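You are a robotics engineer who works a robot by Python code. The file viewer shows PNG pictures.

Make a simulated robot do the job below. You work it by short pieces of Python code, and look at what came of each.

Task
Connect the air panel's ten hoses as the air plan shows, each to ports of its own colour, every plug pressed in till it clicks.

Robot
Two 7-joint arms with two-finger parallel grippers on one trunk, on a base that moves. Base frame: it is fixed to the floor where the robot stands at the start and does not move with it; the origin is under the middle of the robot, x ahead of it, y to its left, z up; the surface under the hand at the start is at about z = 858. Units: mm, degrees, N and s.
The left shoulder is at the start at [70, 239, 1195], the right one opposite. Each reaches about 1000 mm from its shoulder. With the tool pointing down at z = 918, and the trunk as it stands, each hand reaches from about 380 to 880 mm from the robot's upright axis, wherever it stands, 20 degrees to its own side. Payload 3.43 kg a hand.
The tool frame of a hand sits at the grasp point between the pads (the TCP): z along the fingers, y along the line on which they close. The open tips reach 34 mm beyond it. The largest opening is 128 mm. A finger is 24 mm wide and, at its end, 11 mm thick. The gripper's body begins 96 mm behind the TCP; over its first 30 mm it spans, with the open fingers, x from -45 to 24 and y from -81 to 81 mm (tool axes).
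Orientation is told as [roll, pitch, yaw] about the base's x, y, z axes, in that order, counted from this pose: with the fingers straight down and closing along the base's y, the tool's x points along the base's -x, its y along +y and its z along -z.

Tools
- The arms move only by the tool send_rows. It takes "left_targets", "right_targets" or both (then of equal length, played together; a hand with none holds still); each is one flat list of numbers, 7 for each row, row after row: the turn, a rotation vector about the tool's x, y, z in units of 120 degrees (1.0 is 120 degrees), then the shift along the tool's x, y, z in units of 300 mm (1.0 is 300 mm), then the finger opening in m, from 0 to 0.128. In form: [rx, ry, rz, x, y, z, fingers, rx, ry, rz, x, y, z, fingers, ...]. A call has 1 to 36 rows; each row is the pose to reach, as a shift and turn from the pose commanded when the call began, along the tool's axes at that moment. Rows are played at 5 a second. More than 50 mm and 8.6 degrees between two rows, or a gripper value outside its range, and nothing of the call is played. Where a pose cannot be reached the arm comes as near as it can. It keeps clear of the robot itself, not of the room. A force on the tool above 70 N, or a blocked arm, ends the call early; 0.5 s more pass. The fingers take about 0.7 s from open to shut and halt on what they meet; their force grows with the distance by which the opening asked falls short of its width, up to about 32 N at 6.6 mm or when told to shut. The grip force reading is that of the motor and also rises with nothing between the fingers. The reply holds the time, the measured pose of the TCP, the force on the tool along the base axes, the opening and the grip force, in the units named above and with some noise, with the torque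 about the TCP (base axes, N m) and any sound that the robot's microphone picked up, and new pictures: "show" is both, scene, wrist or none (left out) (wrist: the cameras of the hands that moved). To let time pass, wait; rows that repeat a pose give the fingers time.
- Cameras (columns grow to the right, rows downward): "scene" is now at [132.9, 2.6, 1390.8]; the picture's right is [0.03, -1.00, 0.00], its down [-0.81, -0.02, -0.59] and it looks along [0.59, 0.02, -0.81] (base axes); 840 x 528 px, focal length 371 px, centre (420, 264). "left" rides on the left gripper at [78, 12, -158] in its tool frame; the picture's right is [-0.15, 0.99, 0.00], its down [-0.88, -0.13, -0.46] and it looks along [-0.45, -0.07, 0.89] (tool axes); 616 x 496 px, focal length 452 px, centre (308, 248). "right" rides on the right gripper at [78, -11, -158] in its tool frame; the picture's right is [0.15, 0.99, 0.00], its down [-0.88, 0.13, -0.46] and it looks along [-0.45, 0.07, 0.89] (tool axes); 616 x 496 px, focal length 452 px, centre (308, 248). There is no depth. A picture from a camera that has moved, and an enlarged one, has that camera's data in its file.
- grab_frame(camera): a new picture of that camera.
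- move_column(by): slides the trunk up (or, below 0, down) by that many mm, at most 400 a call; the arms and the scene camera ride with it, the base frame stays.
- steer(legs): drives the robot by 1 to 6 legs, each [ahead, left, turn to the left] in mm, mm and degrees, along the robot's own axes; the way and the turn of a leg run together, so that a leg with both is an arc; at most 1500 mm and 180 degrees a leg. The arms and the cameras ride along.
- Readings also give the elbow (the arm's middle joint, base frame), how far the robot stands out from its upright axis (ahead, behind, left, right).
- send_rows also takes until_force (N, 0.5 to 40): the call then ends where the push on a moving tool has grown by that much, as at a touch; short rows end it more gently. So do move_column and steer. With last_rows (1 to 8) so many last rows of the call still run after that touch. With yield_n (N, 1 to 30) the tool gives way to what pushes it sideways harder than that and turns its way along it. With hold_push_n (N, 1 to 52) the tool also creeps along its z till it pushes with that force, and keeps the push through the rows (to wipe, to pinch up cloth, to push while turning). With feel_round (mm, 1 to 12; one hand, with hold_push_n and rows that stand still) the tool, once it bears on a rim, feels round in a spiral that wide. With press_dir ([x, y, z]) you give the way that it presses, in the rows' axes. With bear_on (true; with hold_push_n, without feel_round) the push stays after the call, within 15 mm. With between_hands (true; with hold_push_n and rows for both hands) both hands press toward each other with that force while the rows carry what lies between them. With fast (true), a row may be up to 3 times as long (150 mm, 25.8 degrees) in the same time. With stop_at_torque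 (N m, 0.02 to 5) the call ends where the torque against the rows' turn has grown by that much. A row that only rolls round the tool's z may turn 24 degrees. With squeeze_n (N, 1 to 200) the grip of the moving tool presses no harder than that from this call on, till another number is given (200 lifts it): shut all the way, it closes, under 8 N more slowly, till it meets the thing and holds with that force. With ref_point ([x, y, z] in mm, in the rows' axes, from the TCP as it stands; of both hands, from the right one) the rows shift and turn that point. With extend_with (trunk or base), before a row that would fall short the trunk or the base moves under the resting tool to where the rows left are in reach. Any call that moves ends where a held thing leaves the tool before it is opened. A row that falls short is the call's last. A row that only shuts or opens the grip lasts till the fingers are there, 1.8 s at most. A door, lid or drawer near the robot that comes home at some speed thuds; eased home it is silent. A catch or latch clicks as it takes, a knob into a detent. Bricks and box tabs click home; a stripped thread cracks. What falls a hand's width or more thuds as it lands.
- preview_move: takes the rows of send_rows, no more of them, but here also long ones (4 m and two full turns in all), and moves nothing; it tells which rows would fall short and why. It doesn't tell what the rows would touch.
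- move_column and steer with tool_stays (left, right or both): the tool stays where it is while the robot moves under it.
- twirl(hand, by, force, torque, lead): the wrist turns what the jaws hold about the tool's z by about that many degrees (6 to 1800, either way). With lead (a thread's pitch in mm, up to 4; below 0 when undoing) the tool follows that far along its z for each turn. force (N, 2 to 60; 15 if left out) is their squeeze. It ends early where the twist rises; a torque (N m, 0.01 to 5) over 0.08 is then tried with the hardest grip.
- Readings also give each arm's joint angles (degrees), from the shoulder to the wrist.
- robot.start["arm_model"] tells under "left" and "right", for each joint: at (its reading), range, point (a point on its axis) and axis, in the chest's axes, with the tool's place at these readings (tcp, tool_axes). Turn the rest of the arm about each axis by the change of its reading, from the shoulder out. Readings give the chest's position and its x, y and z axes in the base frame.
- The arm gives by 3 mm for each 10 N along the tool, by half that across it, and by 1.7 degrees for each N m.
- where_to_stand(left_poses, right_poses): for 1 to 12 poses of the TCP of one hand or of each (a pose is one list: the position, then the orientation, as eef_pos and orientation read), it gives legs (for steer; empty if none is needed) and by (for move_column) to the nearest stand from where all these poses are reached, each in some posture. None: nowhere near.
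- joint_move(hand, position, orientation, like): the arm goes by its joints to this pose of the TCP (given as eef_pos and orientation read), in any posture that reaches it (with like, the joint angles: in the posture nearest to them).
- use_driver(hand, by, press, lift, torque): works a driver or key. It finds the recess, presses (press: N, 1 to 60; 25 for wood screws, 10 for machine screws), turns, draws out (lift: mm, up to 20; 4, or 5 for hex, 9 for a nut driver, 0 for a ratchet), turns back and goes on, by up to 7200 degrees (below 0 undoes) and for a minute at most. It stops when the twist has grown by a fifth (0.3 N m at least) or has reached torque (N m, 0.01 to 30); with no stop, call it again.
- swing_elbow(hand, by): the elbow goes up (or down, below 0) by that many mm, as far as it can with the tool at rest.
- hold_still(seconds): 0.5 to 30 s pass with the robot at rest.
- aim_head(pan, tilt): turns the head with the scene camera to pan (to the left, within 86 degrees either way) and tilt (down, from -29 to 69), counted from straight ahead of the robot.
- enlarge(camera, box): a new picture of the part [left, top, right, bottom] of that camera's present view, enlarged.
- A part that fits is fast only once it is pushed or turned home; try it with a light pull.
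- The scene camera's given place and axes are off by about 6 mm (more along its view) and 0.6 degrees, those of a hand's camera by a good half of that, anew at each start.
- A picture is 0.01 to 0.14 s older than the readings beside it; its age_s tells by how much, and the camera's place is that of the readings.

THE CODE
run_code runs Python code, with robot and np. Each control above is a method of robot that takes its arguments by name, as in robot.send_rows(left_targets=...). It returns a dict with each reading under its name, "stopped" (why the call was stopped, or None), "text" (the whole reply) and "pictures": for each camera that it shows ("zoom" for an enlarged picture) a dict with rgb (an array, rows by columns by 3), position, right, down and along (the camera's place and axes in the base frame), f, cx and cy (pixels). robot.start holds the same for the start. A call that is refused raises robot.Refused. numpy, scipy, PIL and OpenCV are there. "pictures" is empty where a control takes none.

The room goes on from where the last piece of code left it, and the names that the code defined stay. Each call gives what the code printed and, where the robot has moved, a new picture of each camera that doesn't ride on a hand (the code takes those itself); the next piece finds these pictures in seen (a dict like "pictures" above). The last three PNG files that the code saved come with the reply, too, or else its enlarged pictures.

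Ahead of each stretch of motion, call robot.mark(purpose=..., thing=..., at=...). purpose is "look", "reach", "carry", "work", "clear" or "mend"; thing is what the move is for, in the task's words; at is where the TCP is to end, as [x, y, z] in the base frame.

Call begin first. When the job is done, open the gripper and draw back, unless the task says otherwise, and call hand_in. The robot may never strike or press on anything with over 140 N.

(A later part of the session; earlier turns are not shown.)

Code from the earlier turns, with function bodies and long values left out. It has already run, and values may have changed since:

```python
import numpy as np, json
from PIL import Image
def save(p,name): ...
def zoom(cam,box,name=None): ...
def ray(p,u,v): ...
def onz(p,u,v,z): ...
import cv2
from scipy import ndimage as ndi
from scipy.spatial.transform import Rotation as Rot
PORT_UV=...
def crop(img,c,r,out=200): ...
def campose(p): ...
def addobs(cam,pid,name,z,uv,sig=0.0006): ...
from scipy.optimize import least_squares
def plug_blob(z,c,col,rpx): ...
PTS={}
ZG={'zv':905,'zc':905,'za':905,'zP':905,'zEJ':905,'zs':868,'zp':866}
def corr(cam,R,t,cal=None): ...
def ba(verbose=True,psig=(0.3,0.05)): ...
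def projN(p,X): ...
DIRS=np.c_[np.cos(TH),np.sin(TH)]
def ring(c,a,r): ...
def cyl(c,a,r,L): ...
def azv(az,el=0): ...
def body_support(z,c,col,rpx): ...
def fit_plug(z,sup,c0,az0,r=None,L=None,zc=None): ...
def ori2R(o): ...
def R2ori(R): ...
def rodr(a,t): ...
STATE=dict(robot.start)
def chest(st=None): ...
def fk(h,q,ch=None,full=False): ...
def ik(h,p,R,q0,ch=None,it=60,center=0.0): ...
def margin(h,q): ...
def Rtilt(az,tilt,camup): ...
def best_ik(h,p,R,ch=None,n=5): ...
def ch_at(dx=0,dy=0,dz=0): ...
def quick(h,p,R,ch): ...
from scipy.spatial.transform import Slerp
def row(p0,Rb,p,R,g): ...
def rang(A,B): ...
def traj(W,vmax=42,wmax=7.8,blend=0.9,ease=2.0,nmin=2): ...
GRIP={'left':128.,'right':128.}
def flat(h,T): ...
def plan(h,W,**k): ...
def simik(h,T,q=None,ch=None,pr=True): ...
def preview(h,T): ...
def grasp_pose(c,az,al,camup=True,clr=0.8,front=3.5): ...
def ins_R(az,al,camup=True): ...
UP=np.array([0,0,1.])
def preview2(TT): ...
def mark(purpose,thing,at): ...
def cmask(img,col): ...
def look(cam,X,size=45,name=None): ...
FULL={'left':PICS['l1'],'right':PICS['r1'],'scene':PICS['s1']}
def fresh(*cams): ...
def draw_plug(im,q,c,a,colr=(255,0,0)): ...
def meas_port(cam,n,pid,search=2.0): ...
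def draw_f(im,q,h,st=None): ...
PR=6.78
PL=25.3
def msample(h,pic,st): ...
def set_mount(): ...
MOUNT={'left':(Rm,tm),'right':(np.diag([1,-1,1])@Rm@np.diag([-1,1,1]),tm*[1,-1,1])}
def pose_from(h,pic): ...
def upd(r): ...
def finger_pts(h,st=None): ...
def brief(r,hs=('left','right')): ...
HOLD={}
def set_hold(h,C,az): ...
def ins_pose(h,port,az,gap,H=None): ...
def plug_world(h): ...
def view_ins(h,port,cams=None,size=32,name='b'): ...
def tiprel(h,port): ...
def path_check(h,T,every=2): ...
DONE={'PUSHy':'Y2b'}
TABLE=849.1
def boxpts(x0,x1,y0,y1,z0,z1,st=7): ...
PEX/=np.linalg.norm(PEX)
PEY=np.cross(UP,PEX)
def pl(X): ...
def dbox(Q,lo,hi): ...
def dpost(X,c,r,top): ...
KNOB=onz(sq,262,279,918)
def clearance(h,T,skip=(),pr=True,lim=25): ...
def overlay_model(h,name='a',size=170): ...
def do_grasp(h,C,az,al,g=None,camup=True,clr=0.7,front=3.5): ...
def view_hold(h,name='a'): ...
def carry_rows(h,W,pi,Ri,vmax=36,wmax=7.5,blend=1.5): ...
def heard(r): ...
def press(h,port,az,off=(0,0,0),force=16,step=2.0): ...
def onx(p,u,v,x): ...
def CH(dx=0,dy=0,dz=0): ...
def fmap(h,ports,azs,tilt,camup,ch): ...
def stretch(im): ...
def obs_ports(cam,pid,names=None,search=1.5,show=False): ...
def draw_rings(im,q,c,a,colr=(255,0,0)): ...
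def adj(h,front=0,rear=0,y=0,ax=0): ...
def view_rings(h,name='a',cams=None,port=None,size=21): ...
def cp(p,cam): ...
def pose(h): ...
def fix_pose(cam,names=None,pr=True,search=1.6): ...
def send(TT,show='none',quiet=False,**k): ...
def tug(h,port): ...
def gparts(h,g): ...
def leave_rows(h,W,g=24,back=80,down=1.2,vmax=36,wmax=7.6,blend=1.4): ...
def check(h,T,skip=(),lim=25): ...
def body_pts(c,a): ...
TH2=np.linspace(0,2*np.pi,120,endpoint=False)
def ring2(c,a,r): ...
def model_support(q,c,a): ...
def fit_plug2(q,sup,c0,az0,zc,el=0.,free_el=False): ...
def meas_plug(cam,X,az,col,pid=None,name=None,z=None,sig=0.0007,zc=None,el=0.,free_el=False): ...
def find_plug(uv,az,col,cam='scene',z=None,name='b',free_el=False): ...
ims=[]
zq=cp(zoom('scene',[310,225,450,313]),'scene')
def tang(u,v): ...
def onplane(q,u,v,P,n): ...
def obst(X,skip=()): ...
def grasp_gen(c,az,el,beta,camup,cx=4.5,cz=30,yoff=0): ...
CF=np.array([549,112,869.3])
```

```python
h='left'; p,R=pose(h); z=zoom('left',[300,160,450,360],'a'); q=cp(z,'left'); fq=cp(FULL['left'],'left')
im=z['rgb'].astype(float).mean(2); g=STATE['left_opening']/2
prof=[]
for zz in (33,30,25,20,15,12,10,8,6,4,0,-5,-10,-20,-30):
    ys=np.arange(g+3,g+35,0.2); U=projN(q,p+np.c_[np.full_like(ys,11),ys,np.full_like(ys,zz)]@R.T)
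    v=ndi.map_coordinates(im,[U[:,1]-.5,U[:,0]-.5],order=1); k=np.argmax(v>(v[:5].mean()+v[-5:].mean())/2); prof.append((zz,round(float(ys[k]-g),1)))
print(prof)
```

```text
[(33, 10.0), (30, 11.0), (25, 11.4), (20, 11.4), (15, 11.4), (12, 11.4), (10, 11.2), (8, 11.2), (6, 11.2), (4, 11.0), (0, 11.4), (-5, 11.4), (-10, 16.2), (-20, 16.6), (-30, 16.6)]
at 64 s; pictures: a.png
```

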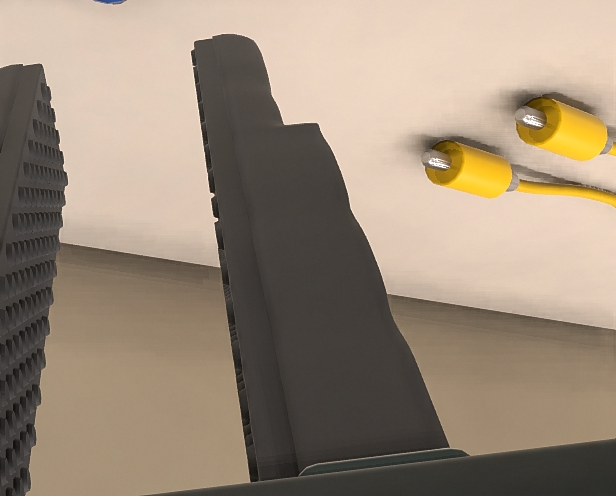

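```python
def gparts(h,g):
    f=np.vstack([boxpts(-12,12,g/2,g/2+11.4,-6,34,3.5),boxpts(-12,12,g/2,g/2+17,-96,-6,6)])
    c=MOUNT[h][1]+boxpts(-18,18,-18,18,-28,4)@MOUNT[h][0].T
    return dict(fing=np.vstack([f,f*[1,-1,1]]),body=np.vstack([boxpts(-26,26,-68,68,-160,-96),boxpts(-48,-20,-22,22,-165,-112),boxpts(-42,42,-42,42,-205,-160,10)]),cam=c)
def grasp_gen(c,az,el,beta,camup,cx=4.5,cz=30,yoff=0,roll=0):
    tilt=90+el-beta; R=Rot.from_rotvec(azv(az,el)*np.radians(roll)).as_matrix()@Rtilt(az,tilt,camup); ct=np.array([-cx if camup else cx,yoff,cz])
    return c-R@ct,R
res=[]
for azg in (54,62):
  for beta in (44,50):
    for roll in (-12,0,8,14):
      for cx,cz in ((4.5,30),(6.5,31)):
        p_,R_=grasp_gen(CF,azg,-32,beta,False,cx,cz,0,roll); L=clearance('left',[(p_,R_,20)],pr=False); print(azg,beta,roll,cx,[(l[0],l[2]) for l in L[:3]],R_[:,2].round(2).tolist())
```

```text
54 44 -12 4.5 [(-4.4, 'PUSHcyl'), (3.0, 'plate'), (10.9, 'table')] [0.26, 0.12, -0.96]
54 44 -12 6.5 [(-3.7, 'PUSHcyl'), (4.4, 'plate'), (12.3, 'table')] [0.26, 0.12, -0.96]
54 44 0 4.5 [(-2.4, 'PUSHcyl'), (6.6, 'plate'), (12.4, 'PUSHblk')] [0.14, 0.2, -0.97]
54 44 0 6.5 [(-1.3, 'PUSHcyl'), (8.1, 'plate'), (11.6, 'LIFTcyl')] [0.14, 0.2, -0.97]
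54 44 8 4.5 [(-1.2, 'PUSHcyl'), (4.1, 'plate'), (12.0, 'table')] [0.07, 0.26, -0.96]
54 44 8 6.5 [(0.1, 'PUSHcyl'), (5.6, 'plate'), (11.4, 'LIFTcyl')] [0.07, 0.26, -0.96]
54 44 14 4.5 [(-0.3, 'PUSHcyl'), (2.4, 'plate'), (10.3, 'table')] [0.01, 0.3, -0.95]
54 44 14 6.5 [(1.0, 'PUSHcyl'), (3.8, 'plate'), (11.1, 'LIFTcyl')] [0.01, 0.3, -0.95]
54 50 -12 4.5 [(-3.9, 'PUSHcyl'), (3.7, 'plate'), (11.6, 'table')] [0.22, 0.03, -0.98]
54 50 -12 6.5 [(-3.0, 'PUSHcyl'), (4.9, 'plate'), (12.3, 'LIFTcyl')] [0.22, 0.03, -0.98]
54 50 0 4.5 [(-1.8, 'PUSHcyl'), (7.3, 'plate'), (12.8, 'LIFTcyl')] [0.08, 0.11, -0.99]
54 50 0 6.5 [(-0.8, 'PUSHcyl'), (8.6, 'plate'), (11.7, 'LIFTcyl')] [0.08, 0.11, -0.99]
54 50 8 4.5 [(-0.8, 'PUSHcyl'), (4.8, 'plate'), (12.3, 'LIFTcyl')] [-0.0, 0.18, -0.98]
54 50 8 6.5 [(0.4, 'PUSHcyl'), (6.1, 'plate'), (11.1, 'LIFTcyl')] [-0.0, 0.18, -0.98]
54 50 14 4.5 [(-0.1, 'PUSHcyl'), (3.1, 'plate'), (11.0, 'table')] [-0.06, 0.23, -0.97]
54 50 14 6.5 [(1.1, 'PUSHcyl'), (4.3, 'plate'), (10.5, 'LIFTcyl')] [-0.06, 0.23, -0.97]
62 44 -12 4.5 [(-4.3, 'PUSHcyl'), (3.0, 'plate'), (9.4, 'PUSHblk')] [0.24, 0.15, -0.96]
62 44 -12 6.5 [(-3.8, 'PUSHcyl'), (4.4, 'plate'), (11.4, 'PUSHblk')] [0.24, 0.15, -0.96]
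62 44 0 4.5 [(-2.7, 'PUSHcyl'), (6.6, 'plate'), (10.9, 'PUSHblk')] [0.11, 0.21, -0.97]
62 44 0 6.5 [(-1.7, 'PUSHcyl'), (8.1, 'plate'), (12.5, 'LIFTcyl')] [0.11, 0.21, -0.97]
62 44 8 4.5 [(-1.7, 'PUSHcyl'), (4.1, 'plate'), (12.0, 'PUSHblk')] [0.03, 0.26, -0.96]
62 44 8 6.5 [(-0.7, 'PUSHcyl'), (5.6, 'plate'), (11.7, 'LIFTcyl')] [0.03, 0.26, -0.96]
62 44 14 4.5 [(-1.1, 'PUSHcyl'), (2.4, 'plate'), (10.3, 'table')] [-0.03, 0.3, -0.95]
62 44 14 6.5 [(0.0, 'PUSHcyl'), (3.8, 'plate'), (11.0, 'LIFTcyl')] [-0.03, 0.3, -0.95]
62 50 -12 4.5 [(-3.9, 'PUSHcyl'), (3.7, 'plate'), (11.6, 'table')] [0.21, 0.06, -0.98]
62 50 -12 6.5 [(-3.3, 'PUSHcyl'), (4.9, 'plate'), (12.8, 'table')] [0.21, 0.06, -0.98]
62 50 0 4.5 [(-2.2, 'PUSHcyl'), (7.3, 'plate'), (13.3, 'LIFTcyl')] [0.07, 0.12, -0.99]
62 50 0 6.5 [(-1.5, 'PUSHcyl'), (8.6, 'plate'), (12.5, 'LIFTcyl')] [0.07, 0.12, -0.99]
62 50 8 4.5 [(-1.5, 'PUSHcyl'), (4.8, 'plate'), (12.5, 'LIFTcyl')] [-0.03, 0.18, -0.98]
62 50 8 6.5 [(-0.5, 'PUSHcyl'), (6.1, 'plate'), (11.5, 'LIFTcyl')] [-0.03, 0.18, -0.98]
62 50 14 4.5 [(-1.0, 'PUSHcyl'), (3.1, 'plate'), (11.0, 'table')] [-0.09, 0.22, -0.97]
62 50 14 6.5 [(0.0, 'PUSHcyl'), (4.3, 'plate'), (10.5, 'LIFTcyl')] [-0.09, 0.22, -0.97]
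at 64 s; pictures: none, as the robot has not moved
```

```python
p,R=pose(h)
pg,Rg=grasp_gen(CF,52,-32,47,False,6.2,31,0,11)
ph=pg-Rg[:,2]*38
T=plan(h,[(p+np.array([-25,-5,65]),R,19),(pg-Rg[:,2]*95,Rg,19),(ph,Rg,19)],vmax=32,wmax=6,blend=1.3)
if check(h,T):
    mark('mend','yellow plug that came out of the PUSHER port',pg)
    r=send({h:T}); print('target',ph); fix_pose(h); save(FULL[h],'a.png')
    ims=[]
    for zc in (865,869,873):
        m=meas_plug(h,np.array([549,112,zc]),54,'y',el=-32,free_el=True); print(zc,m[0],m[1],m[4],m[2]); ims.append(m[3])
    Image.fromarray(np.hstack(ims)).save('b.png')
```

```text
n 12 err 0.0 worst 23 [106, 15, -119, 110, -114, 92, -43] end [104, 20, -112, 118, -86, 83, -40]
  clear: [(18.3, 'fing', 'LIFTblk', 11), (18.8, 'fing', 'PUSHblk', 11), (19.6, 'fing', 'PUSHcyl', 11), (23.7, 'fing', 'LIFTcyl', 11), (24.6, 'fing', 'LIFTy', 11), (24.6, 'fing', 'PUSHy', 11)]
   every row is in reach
t 67.0 stopped: None
  left [552.5  97.1 936.8] [  9.3 -10.4  44.3] F [-0.2, 0.0, -0.5] T [-0.01, 0.0, 0.04] open 19.8 grip 0.1 q [98, 22, -104, 119, -88, 91, -39] elb [ 546.  368. 1241.]
target [552.5  99.6 937.4]
fix left [-0.1  0.1 -0. ] [-0.0, 0.0, 0.02] ['LIFTy', 'PUSHb', 'PUSHy'] res 0.5
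865 [550.  114.2 865. ] 54.63236556414089 -31.860131648946876 0.29937816872139256
869 [548.9 112.4 869. ] 54.84912200238592 -33.51980264475612 0.2672490339432357
873 [547.8 110.6 873. ] 55.13004161464808 -35.72776679955026 0.2659948299116654
at 67 s; pictures: scene, a.png, b.png
```

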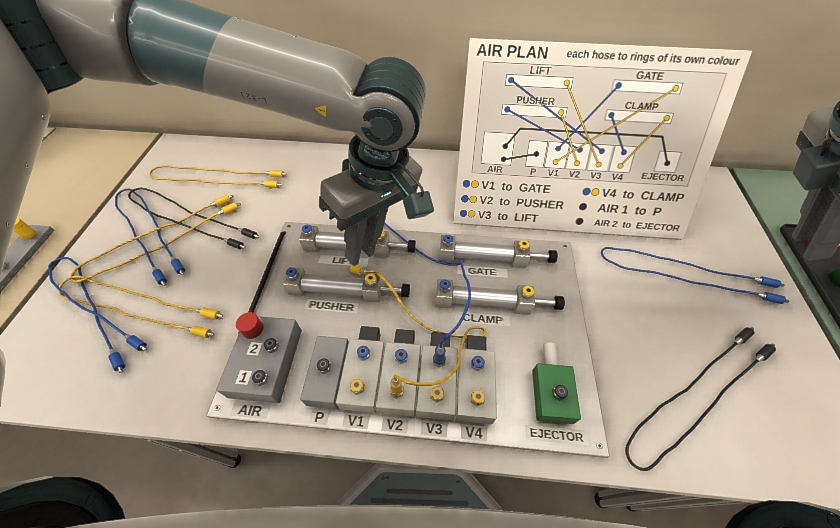

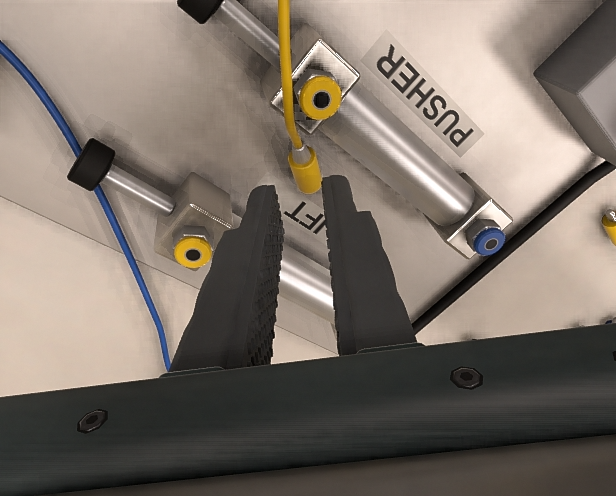

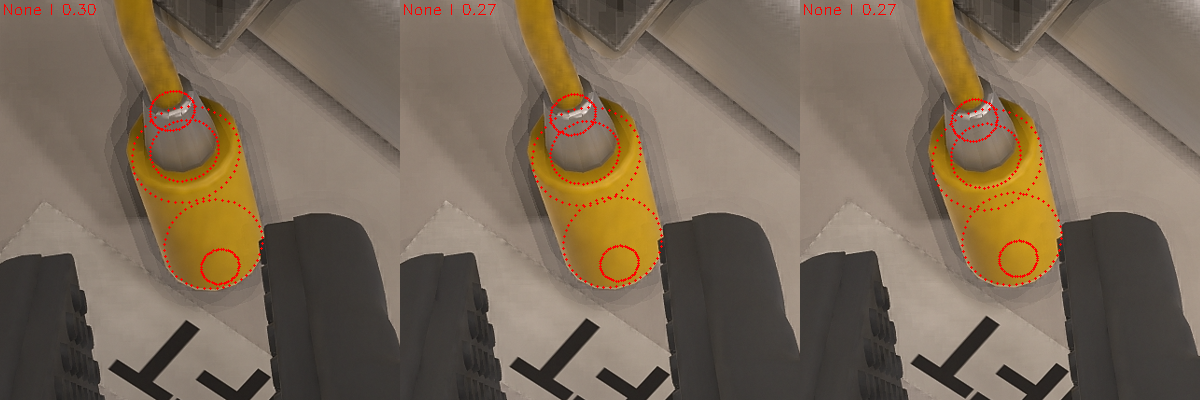

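```python
CF=np.array([548.8,112.1,869.0]); AF=azv(54.3,-30)
pg,Rg=grasp_gen(CF,53,-30,47,False,6.0,30.8,0,11); clearance(h,[(pg,Rg,19)])
T=plan(h,[(pg-Rg[:,2]*20,Rg,19),(pg,Rg,19)],vmax=5,ease=1)
r=send({h:T},until_force=4); print('target',pg)
if not r['stopped']:
    fix_pose(h); p,R=pose(h); print(p)
    r=send({h:[(pg,Rg,0),(pg,Rg,0)]})
    def set_hold2(h,C,a,p,R):
        ct=R.T@(np.array(C)-p); at=R.T@a; ct[1]=0; at[1]=0; at/=np.linalg.norm(at); HOLD[h]=dict(c=ct,a=at); print('hold',np.round(ct,2).tolist(),'angle %.1f'%np.degrees(np.arctan2(at[0],at[2])))
    set_hold2(h,CF,AF,pg,Rg); adj(h,y=-0.25); fix_pose(h); view_rings(h,'a')
```

```text
clear: [(0.6, 'fing', 'PUSHcyl', 0), (4.2, 'fing', 'plate', 0), (12.1, 'fing', 'LIFTcyl', 0), (12.1, 'fing', 'table', 0), (15.0, 'fing', 'PUSHblk', 0), (15.1, 'fing', 'LIFTblk', 0), (19.4, 'fing', 'LIFTy', 0), (23.0, 'fing', 'PUSHy', 0)]
t 69.3 stopped: None
  left [552.  108.6 899.6] [  9.6 -12.5  45.4] F [0.1, 0.6, 0.8] T [0.05, 0.03, 0.02] open 19.8 grip 0.1 q [95, 22, -108, 119, -94, 90, -37] elb [ 550.  370. 1224.]
target [552.1 108.  899.9]
fix left [0.  0.7 0.2] [0.0, 0.0, 0.01] ['LIFTy', 'PUSHb', 'PUSHy'] res 0.6
[552.  109.3 899.8]
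t 69.8 stopped: None
  left [552.1 107.9 899.9] [  9.8 -12.5  45.4] F [0.0, -0.1, -0.5] T [0.0, 0.02, -0.03] open 12.6 grip 32.0 q [95, 22, -108, 119, -93, 90, -36] elb [ 549.  371. 1227.]
hold [6.0, 0.0, 30.8] angle -46.8
fix left [ 0.1 -0.3 -0.2] [-0.0, 0.0, 0.01] ['LIFTy', 'PUSHb', 'PUSHy'] res 0.4
px/mm 14.285714285714286
at 70 s; pictures: scene, a.png
```

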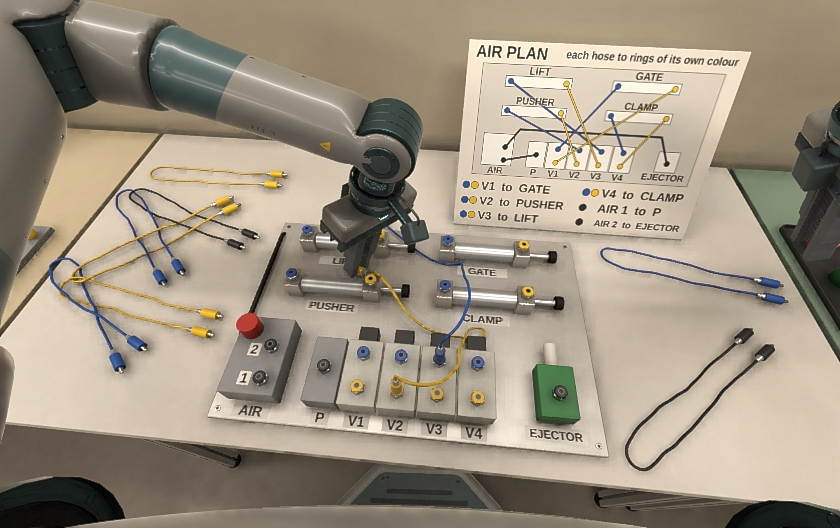

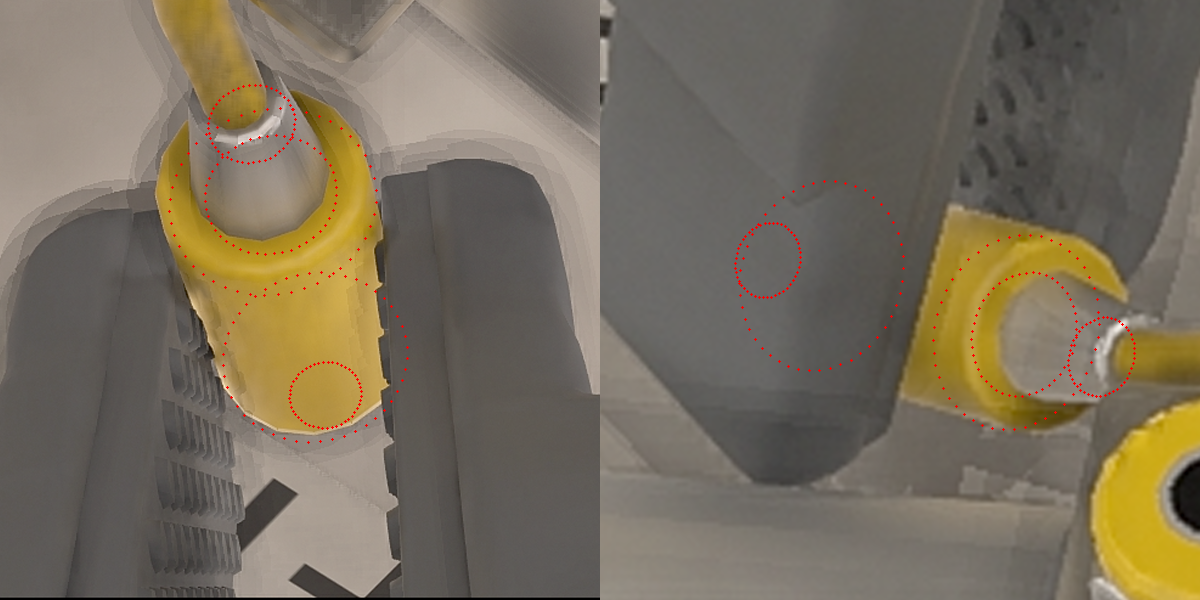

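```python
adj(h,front=-0.3,rear=-0.6,y=-0.35,ax=-1.5)
AZI=-122; PORT='PUSHy'
p,R=pose(h); pi,Ri=ins_pose(h,PORT,AZI,6)
W=[(p-R[:,2]*65,R,0),(pi+50*UP,Ri,0),(pi+12*UP,Ri,0)]
T=carry_rows(h,W,pi,Ri,vmax=30,wmax=7)
def hover_check(h,port,name='a'):
    fix_pose('scene',pr=False); fix_pose(h); print('tip - port',tiprel(h,port)); view_rings(h,name,port=port)
if check(h,T,skip=(PORT,)):
    mark('mend','yellow plug back to the PUSHER yellow port',pi-15*UP)
    r=send({h:T}); hover_check(h,PORT); save(FULL[h],'b.png')
```

```text
n 17 err 0.0 worst 25 [101, 21, -105, 118, -86, 90, -38] end [78, 49, -88, 112, -56, 65, -71]
  clear: [(3.1, 'fing', 'PUSHcyl', 0), (11.4, 'fing', 'plate', 0), (14.5, 'fing', 'LIFTcyl', 0), (14.7, 'fing', 'PUSHblk', 0), (19.1, 'fing', 'LIFTblk', 1), (19.3, 'fing', 'table', 0), (22.5, 'fing', 'LIFTy', 0)]
   every row is in reach
t 73.6 stopped: None
  left [525.6 105.9 946. ] [ 0.5 47.8 58.2] F [0.6, 0.2, -0.1] T [-0.01, -0.01, 0.03] open 12.5 grip 32.3 q [77, 49, -86, 113, -57, 66, -69] elb [ 440.  539. 1122.]
fix left [ 1.2  0.6 -0.2] [-0.0, -0.05, -0.04] ['LIFTy', 'GATEb', 'CLAMPb', 'V1b', 'V2b', 'V1y', 'P'] res 0.7
tip - port [1.2 0.1 6. ]
px/mm 14.285714285714286
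at 74 s; pictures: scene, a.png, b.png
```

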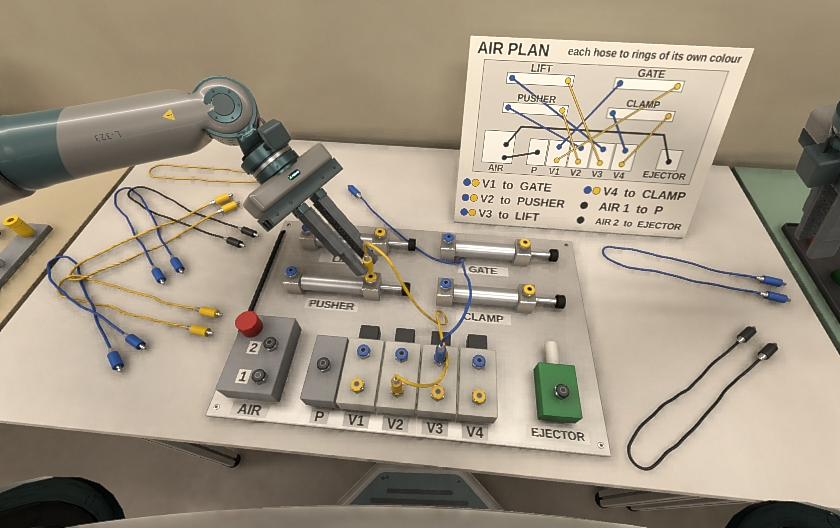

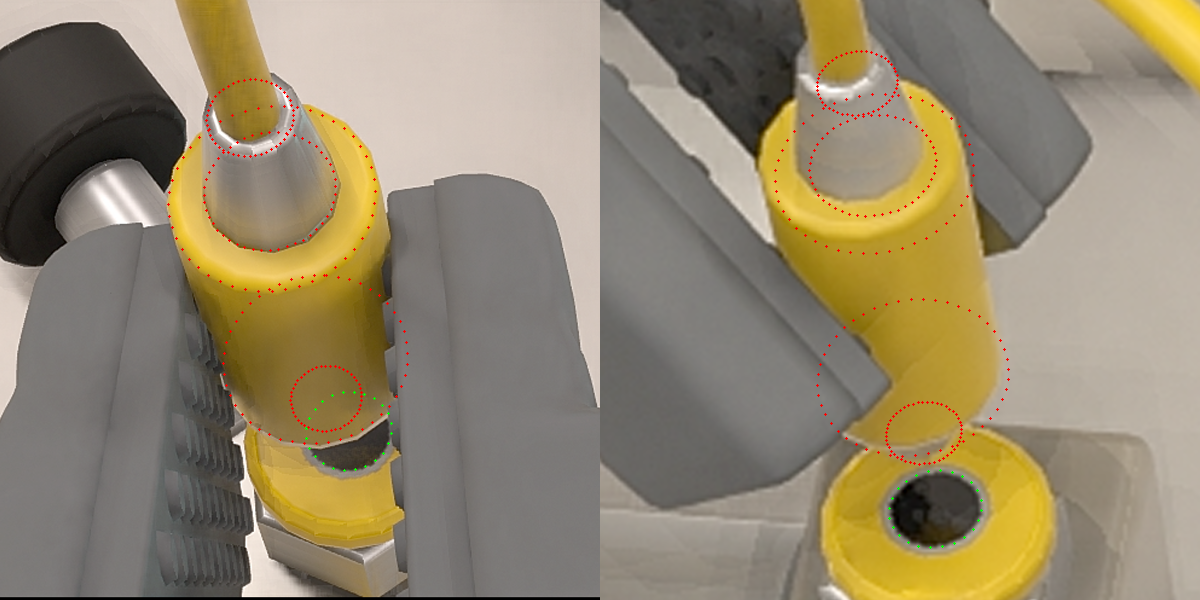

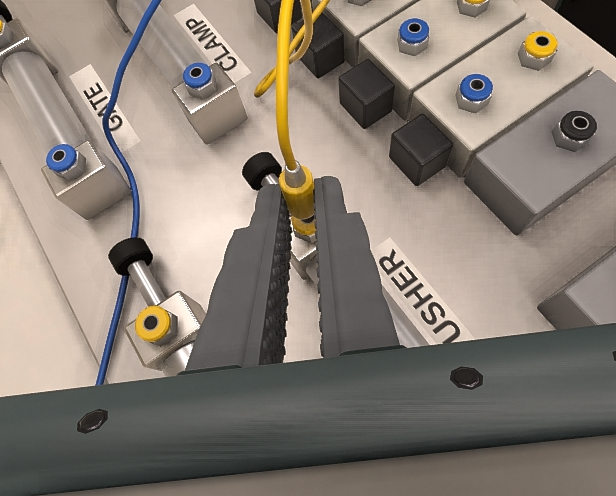

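```python
def seat(h,port,az,tag):
    r,d=press(h,port,az)
    if heard(r)==['heard: snap'] and d[2]<-6.5:
        r=tug(h,port)
        if not heard(r): DONE[port]=tag; return True
    return False
adj(h,front=0.4,rear=0.6,ax=-1.0)
ok=seat(h,PORT,AZI,'Y2b'); print(ok)
hover_check(h,PORT)
C,az=find_plug(np.array([745,146,856.1]),41,'b')
```

```text
t 76.6 stopped: stopped in row 12 (left hand): the force on the tool changed by as much as was asked; the commanded pose now lies on the row's line, as far along as the tool got
  left [524.7 106.  931.6] [-0.5 47.7 58.2] F [3.4, -0.7, 1.0] T [-0.09, -0.07, 0.05] open 12.5 grip 32.5 q [75, 49, -86, 113, -58, 64, -69] elb [ 435.  544. 1114.]
tip - port [-0.  -0.6 -7.3] []
False
fix left [-0.   0.5  0.1] [-0.0, 0.01, -0.0] ['LIFTy', 'GATEb', 'CLAMPb', 'V1b', 'V2b', 'V1y', 'P'] res 0.4
tip - port [-0.1 -0.1 -7.2]
px/mm 14.285714285714286
plug scene [745.  145.7 856.1] az 42.1 res 0.14 el 0.0
at 77 s; pictures: scene, a.png, b.png
```

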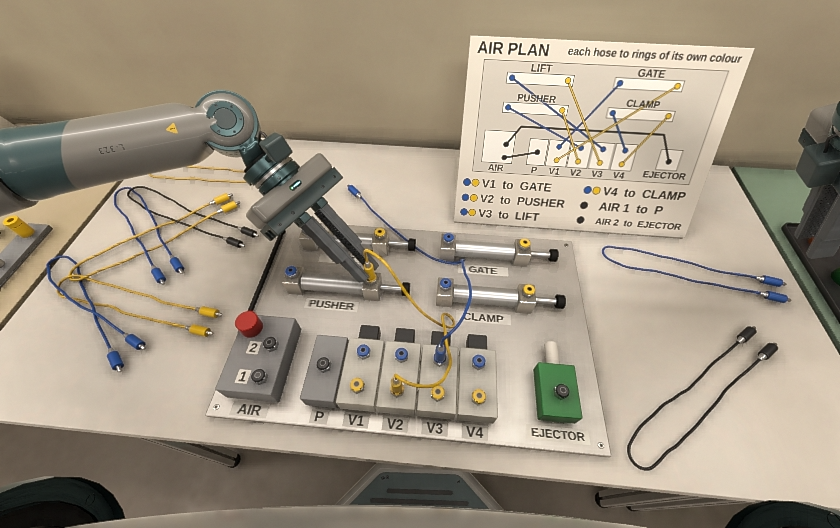

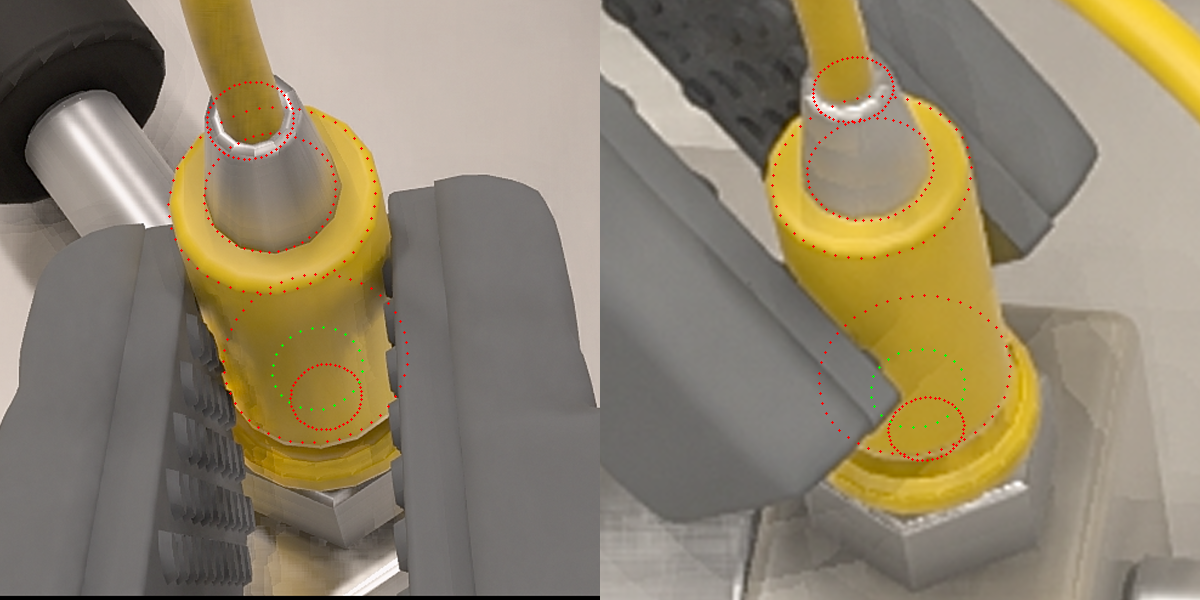

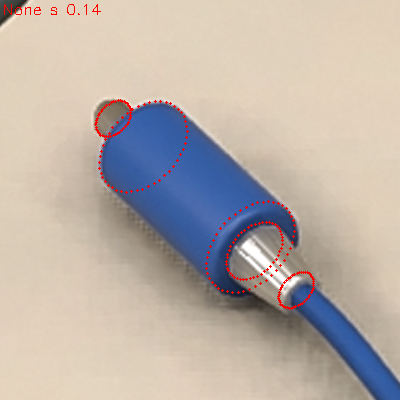

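```python
T=[ins_pose(h,PORT,AZI,g)+(0,) for g in np.arange(-8.5,-20,-1.5)]
r=send({h:T},until_force=24); print(heard(r)); hover_check(h,PORT)
```

```text
t 78.8 stopped: stopped in row 8 (left hand): the force on the tool changed by as much as was asked; the commanded pose now lies on the row's line, as far along as the tool got
  left [524.8 105.1 931.5] [ 0.1 47.4 57.9] F [1.0, -1.9, 2.5] T [-0.16, 0.04, 0.03] open 12.5 grip 32.6 q [75, 49, -86, 113, -58, 65, -69] elb [ 438.  543. 1116.]
  >> heard: snap
['heard: snap']
fix left [0.3 0.9 0.1] [-0.0, -0.02, -0.04] ['LIFTy', 'GATEb', 'CLAMPb', 'V1b', 'V2b', 'V1y', 'P'] res 0.3
tip - port [-0.1 -0.  -7.4]
px/mm 14.285714285714286
at 79 s; pictures: scene, a.png
```

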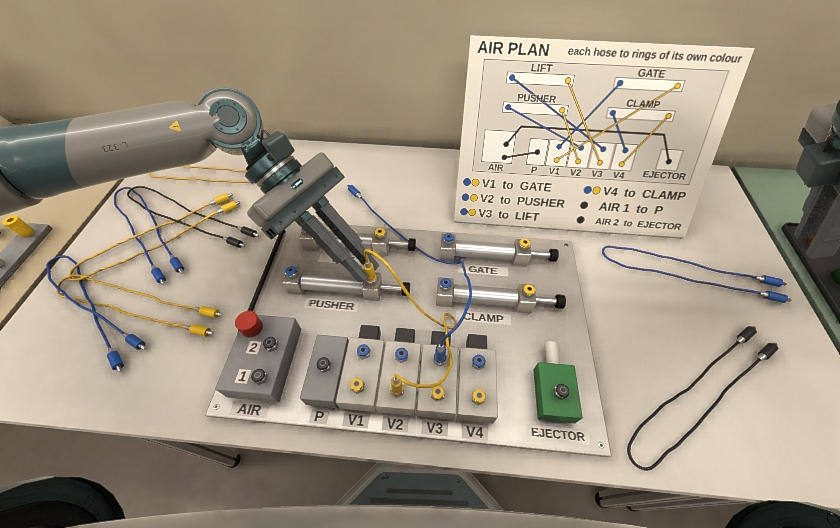

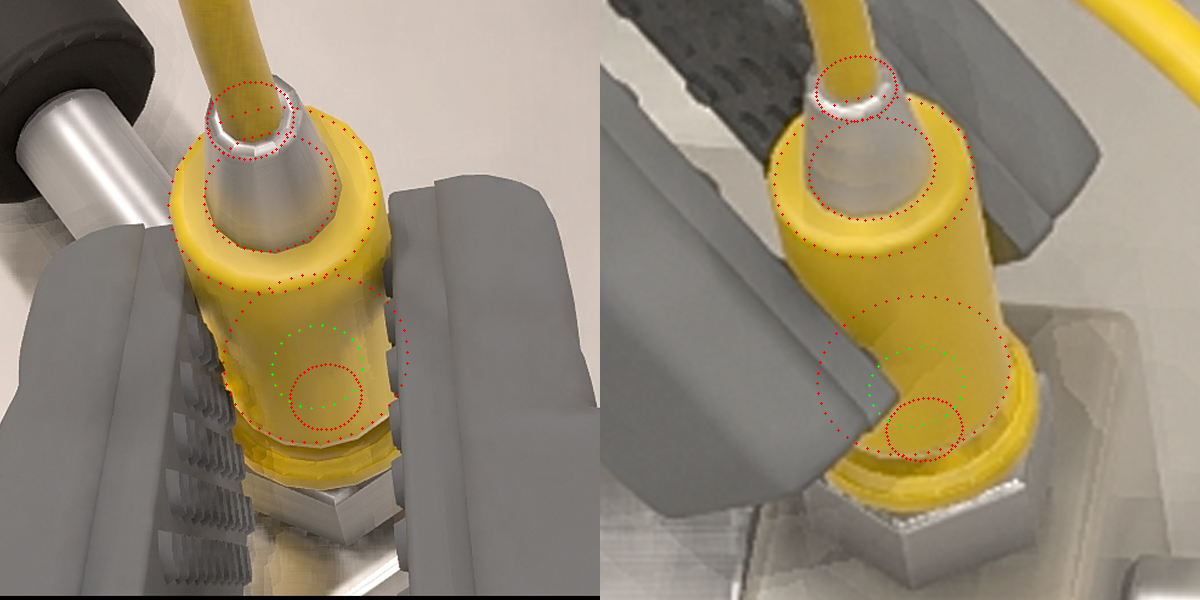

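```python
def press(h,port,az,off=(0,0,0),force=22,step=2.0):
    X=PTS[port]+np.array(off,float); g0=tiprel(h,port)[2]
    gaps=list(np.arange(min(g0-1.5,4.5),-21,-step))
    T=[ins_pose(h,X,az,g)+(0,) for g in gaps]
    r=send({h:T},until_force=force); d=tiprel(h,port); print('tip - port',d,heard(r))
    return r,d
r=tug(h,PORT); DONE[PORT]='Y2b'
AL=43; CU=False
pg,Rg,ct,at=grasp_pose(C,az,AL,CU)
T=leave_rows(h,[(pg+150*UP-azv(az)*5,Rg,26),(pg+75*UP,Rg,26),(pg+30*UP,Rg,26)],down=2,back=110)
ok=check(h,T,skip=(PORT,)); path_check(h,T,3)
if ok and not heard(r):
    mark('reach','blue hose for V3 to LIFT, second plug',pg)
    r=send({h:T}); print('target',T[-1][0]); save(FULL[h],'a.png')
    Cw,azw=find_plug(C,az,'b',cam=h,name='b')
```

```text
tug: mean force [0.89, -1.74, -3.28] rise -0.1 []
n 23 err 0.0 worst 22 [110, 18, -113, 107, -107, 93, -50] end [100, 15, -120, 104, -119, 91, -44]
  clear: [(6.4, 'fing', 'PUSHblk', 0), (9.0, 'fing', 'PUSHcyl', 0), (19.2, 'fing', 'PUSHrod', 0)]
   every row is in reach
   tcp [524.1 104.7 930.1] low tip z 898 cam [ 546.7  161.6 1095.9]
   tcp [537.4 125.8 954.1] low tip z 922 cam [ 560.   182.7 1119.9]
   tcp [ 577.1  168.8 1008. ] low tip z 974 cam [ 589.1  211.8 1178.9]
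   tcp [ 616.5  159.1 1014.6] low tip z 978 cam [ 587.1  152.2 1188.7]
   tcp [ 655.9  149.1 1021.1] low tip z 985 cam [ 584.5   97.  1174. ]
   tcp [ 695.3  139.2 1027.5] low tip z 991 cam [ 587.6   53.2 1138.1]
   tcp [ 728.7  131.8 1014.7] low tip z 981 cam [ 599.2   30.  1078.6]
   tcp [732.2 134.1 921.6] low tip z 889 cam [602.3  32.2 984.5]
   tcp [732.2 134.1 913. ] low tip z 880 cam [602.3  32.2 975.8]
t 84.9 stopped: None
  left [732.  133.4 913.5] [ -0.6 -42.9  42.4] F [0.1, 0.0, 0.2] T [0.01, 0.02, -0.01] open 25.3 grip 0.1 q [95, 17, -113, 105, -124, 97, -46] elb [ 557.  336. 1216.]
target [732.2 134.1 913. ]
plug left [746.2 147.2 856.1] az 42.2 res 0.38 el -0.0
at 85 s; pictures: scene, a.png, b.png
```

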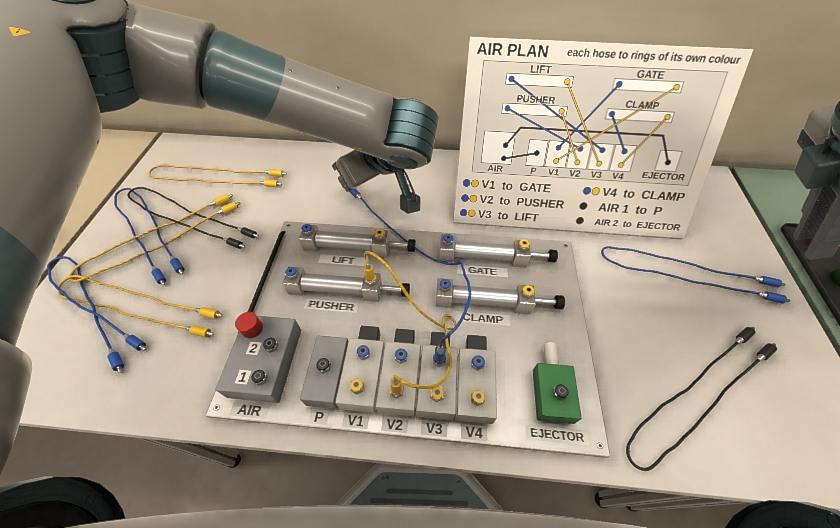

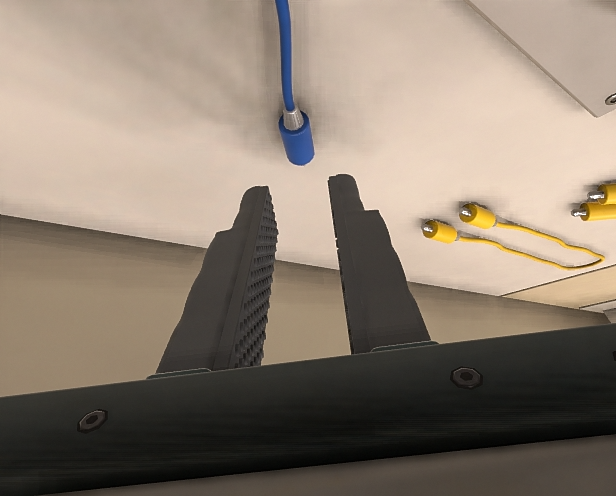

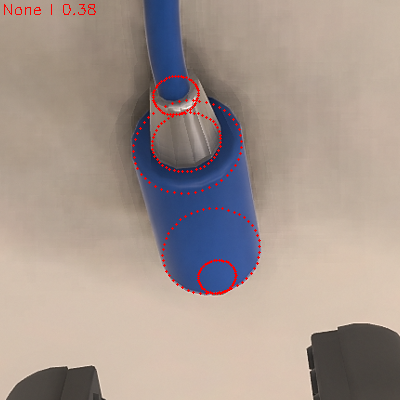

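```python
def grasp_pose(c,az,al,camup=True,clr=0.8,front=3.5):
    R=Rtilt(az,al,camup); d=azv(az); hh=PR-clr; cz=c[2] if 850<c[2]<900 else ZG['zp']
    C1=np.array([c[0],c[1],cz-hh])+d*(front-hh/np.tan(np.radians(al)))
    p=C1-R@np.array([-12 if camup else 12,0,34]); cen=np.array([c[0],c[1],cz])
    return p,R,R.T@(cen-p),R.T@d
YOFF={'left':-0.35,'right':0.4}
def do_grasp(h,C,az,al,g=None,camup=True,clr=0.7,front=3.2):
    g=g or GRIP[h]
    pg,Rg,ct,at=grasp_pose(C,az,al,camup,clr=clr,front=front)
    T=plan(h,[(pg+10*UP,Rg,g),(pg,Rg,g)],vmax=16,ease=1.5,blend=0.4)+[(pg,Rg,g),(pg,Rg,0),(pg,Rg,0)]
    r=send({h:T}); print('target',pg,R2ori(Rg)); set_hold2(h,C,azv(az),pg,pose(h)[1]); adj(h,y=YOFF[h]); return r
def both_plug(h,C,az,col):
    """xy from the scene camera's C, height and side offset relative to the hand from the wrist view"""
    d=azv(az); m0=meas_plug(h,C,az,col); m1=meas_plug(h,C+UP,az,col)
    e0=(m0[0]-C)@d; e1=(m1[0]-C)@d; dz=float(np.clip(-e0/(e1-e0),-1.2,1.2))
    m=meas_plug(h,C+UP*dz,az,col); print('rel plug',m[0],'az %.1f res %.2f dz %.2f'%(m[1],m[2],dz)); Image.fromarray(m[3]).save('b.png'); return m[0],m[1]
Cg,azg=both_plug(h,C,az,'b')
do_grasp(h,Cg,azg,AL,camup=CU); view_rings(h,'a',cams=(h,))
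AZI=-125; PORT='LIFTb'
p,R=pose(h); pi,Ri=ins_pose(h,PORT,AZI,6); Rm_=Slerp([0,1],Rot.from_matrix([R,Ri]))
W=[(p+60*UP,R,0),(np.array([690,130,1090.]),Rm_(0.4).as_matrix(),0),(np.array([690,290,1060.]),Rm_(0.8).as_matrix(),0),(pi+60*UP,Ri,0),(pi+12*UP,Ri,0)]
T=carry_rows(h,W,pi,Ri,vmax=34,wmax=7); check(h,T,skip=(PORT,))
print([round(np.linalg.norm(t[0]+t[1]@(HOLD[h]['c']-22*HOLD[h]['a'])-PTS['V3b']-36*UP)) for t in T])
```

```text
rel plug [744.8 146.  857.2] az 42.1 res 0.47 dz 1.14
t 86.7 stopped: None
  left [731.6 133.9 884.7] [  0.8 -42.9  41.5] F [-0.4, -0.2, -0.3] T [0.01, 0.02, -0.03] open 12.6 grip 31.6 q [93, 16, -115, 103, -125, 96, -46] elb [ 562.  332. 1201.]
target [731.6 134.1 884.2] [ -0.  -43.   42.1]
hold [5.4, 0.0, 31.82] angle -47.1
px/mm 14.285714285714286
n 21 err 0.0 worst 20 [94, 16, -115, 103, -124, 95, -46] end [83, 50, -92, 87, -46, 83, -94]
  clear: [(10.7, 'fing', 'table', 0)]
   every row is in reach
[381, 377, 371, 362, 354, 349, 347, 349, 357, 369, 383, 400, 414, 403, 374, 343, 323, 318, 317, 316, 316]
at 87 s; pictures: scene, b.png, a.png
```

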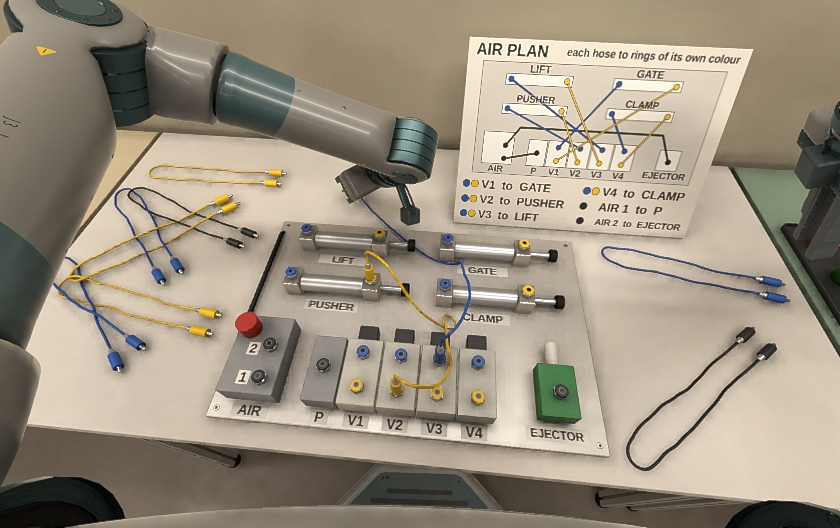

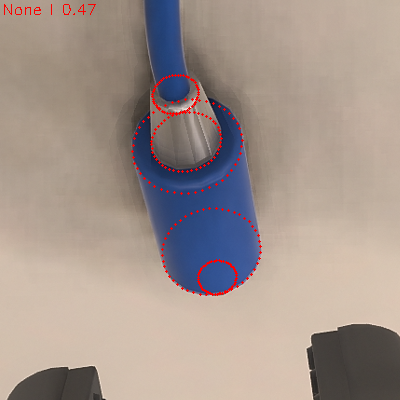

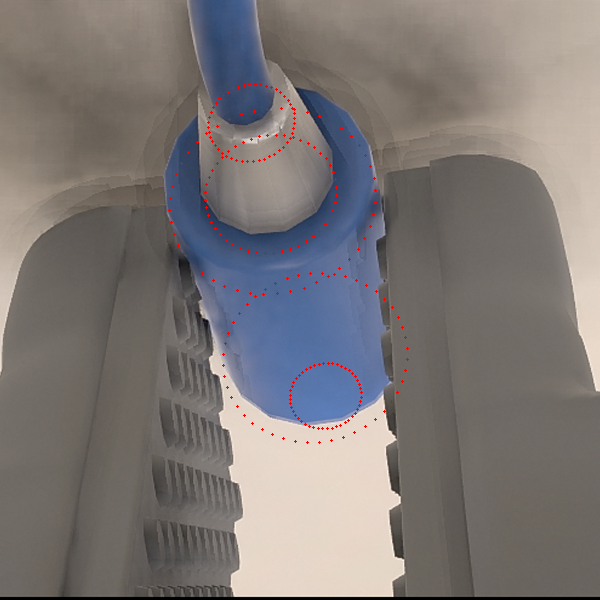

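```python
adj(h,front=-1.35,rear=-1.4,y=-0.1)
pi,Ri=ins_pose(h,PORT,AZI,6); Rm_=Slerp([0,1],Rot.from_matrix([R,Ri]))
T=plan(h,[(p+70*UP,R,0),(np.array([690,185,1110.]),Rm_(0.6).as_matrix(),0)],vmax=34,wmax=7,blend=1.5)
if check(h,T):
    mark('carry','blue hose, second plug to LIFT blue port',pi-15*UP)
    r=send({h:T}); fresh('scene'); save(FULL[h],'a.png'); zoom('scene',[230,120,600,400],'b')
```

```text
n 12 err 0.0 worst 20 [94, 16, -115, 103, -124, 95, -46] end [107, 37, -94, 90, -66, 91, -77]
  clear: [(10.8, 'fing', 'table', 0)]
   every row is in reach
t 89.5 stopped: None
  left [ 689.   185.7 1109.4] [-2.7 11.1 49.1] F [0.3, -0.4, 0.5] T [0.02, 0.0, -0.01] open 12.6 grip 31.7 q [103, 38, -87, 91, -69, 96, -75] elb [ 488.  480. 1271.]
at 90 s; pictures: scene, a.png, b.png
```

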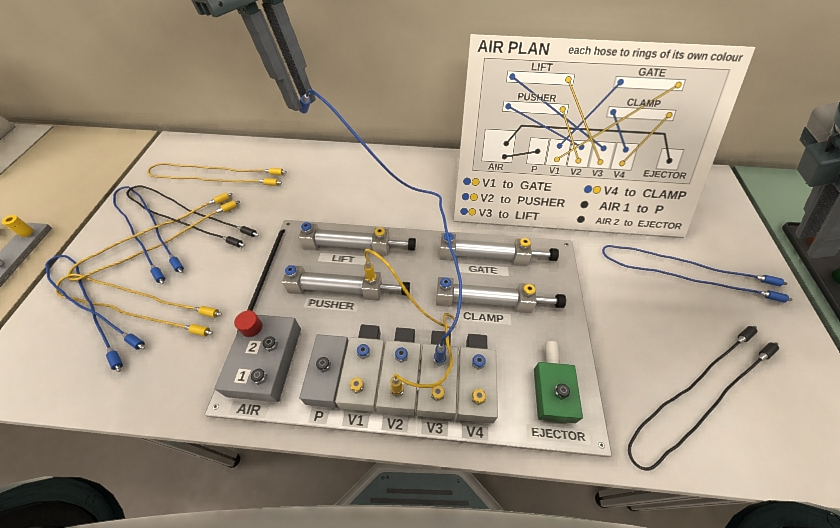

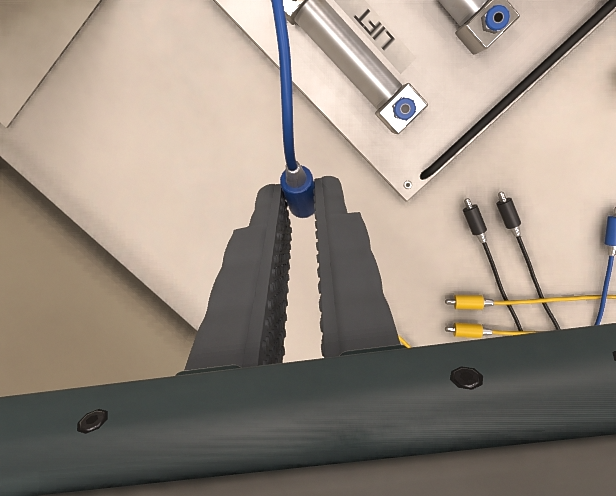

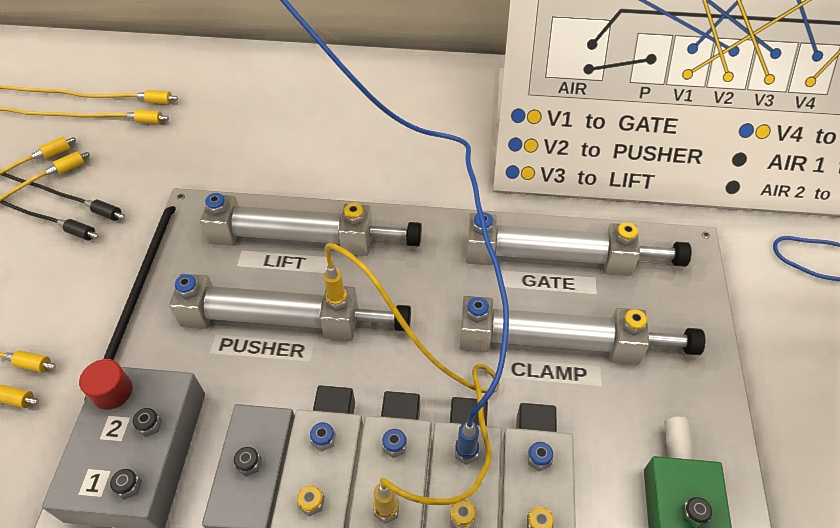

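```python
W=[(np.array([695,375,1020.]),Ri,0),(pi+45*UP+np.array([5,20,0]),Ri,0),(pi+12*UP,Ri,0)]
T=carry_rows(h,W,pi,Ri,vmax=32,wmax=7,blend=1.2)
print([round(np.linalg.norm(t[0]+t[1]@(HOLD[h]['c']-22*HOLD[h]['a'])-PTS['V3b']-36*UP)) for t in T])
if check(h,T,skip=(PORT,)):
    r=send({h:T}); hover_check(h,PORT); save(FULL[h],'b.png')
```

```text
[380, 387, 399, 413, 429, 446, 465, 472, 449, 419, 390, 360, 335, 321, 317, 316, 316]
n 17 err 0.0 worst 15 [102, 45, -118, 58, -31, 100, -117] end [73, 49, -75, 87, -54, 90, -88]
  clear: []
   every row is in reach
t 93.4 stopped: None
  left [625.3 226.5 949.1] [ 0.1 47.  55.2] F [-0.1, 0.3, 0.4] T [0.0, -0.01, -0.01] open 12.6 grip 31.8 q [78, 50, -84, 88, -50, 86, -91] elb [ 433.  548. 1140.]
fix left [0.5 0.4 0. ] [-0.0, -0.01, 0.0] ['LIFTy', 'PUSHb'] res 0.4
tip - port [0.8 1.5 6.2]
px/mm 14.285714285714286
at 94 s; pictures: scene, a.png, b.png
```

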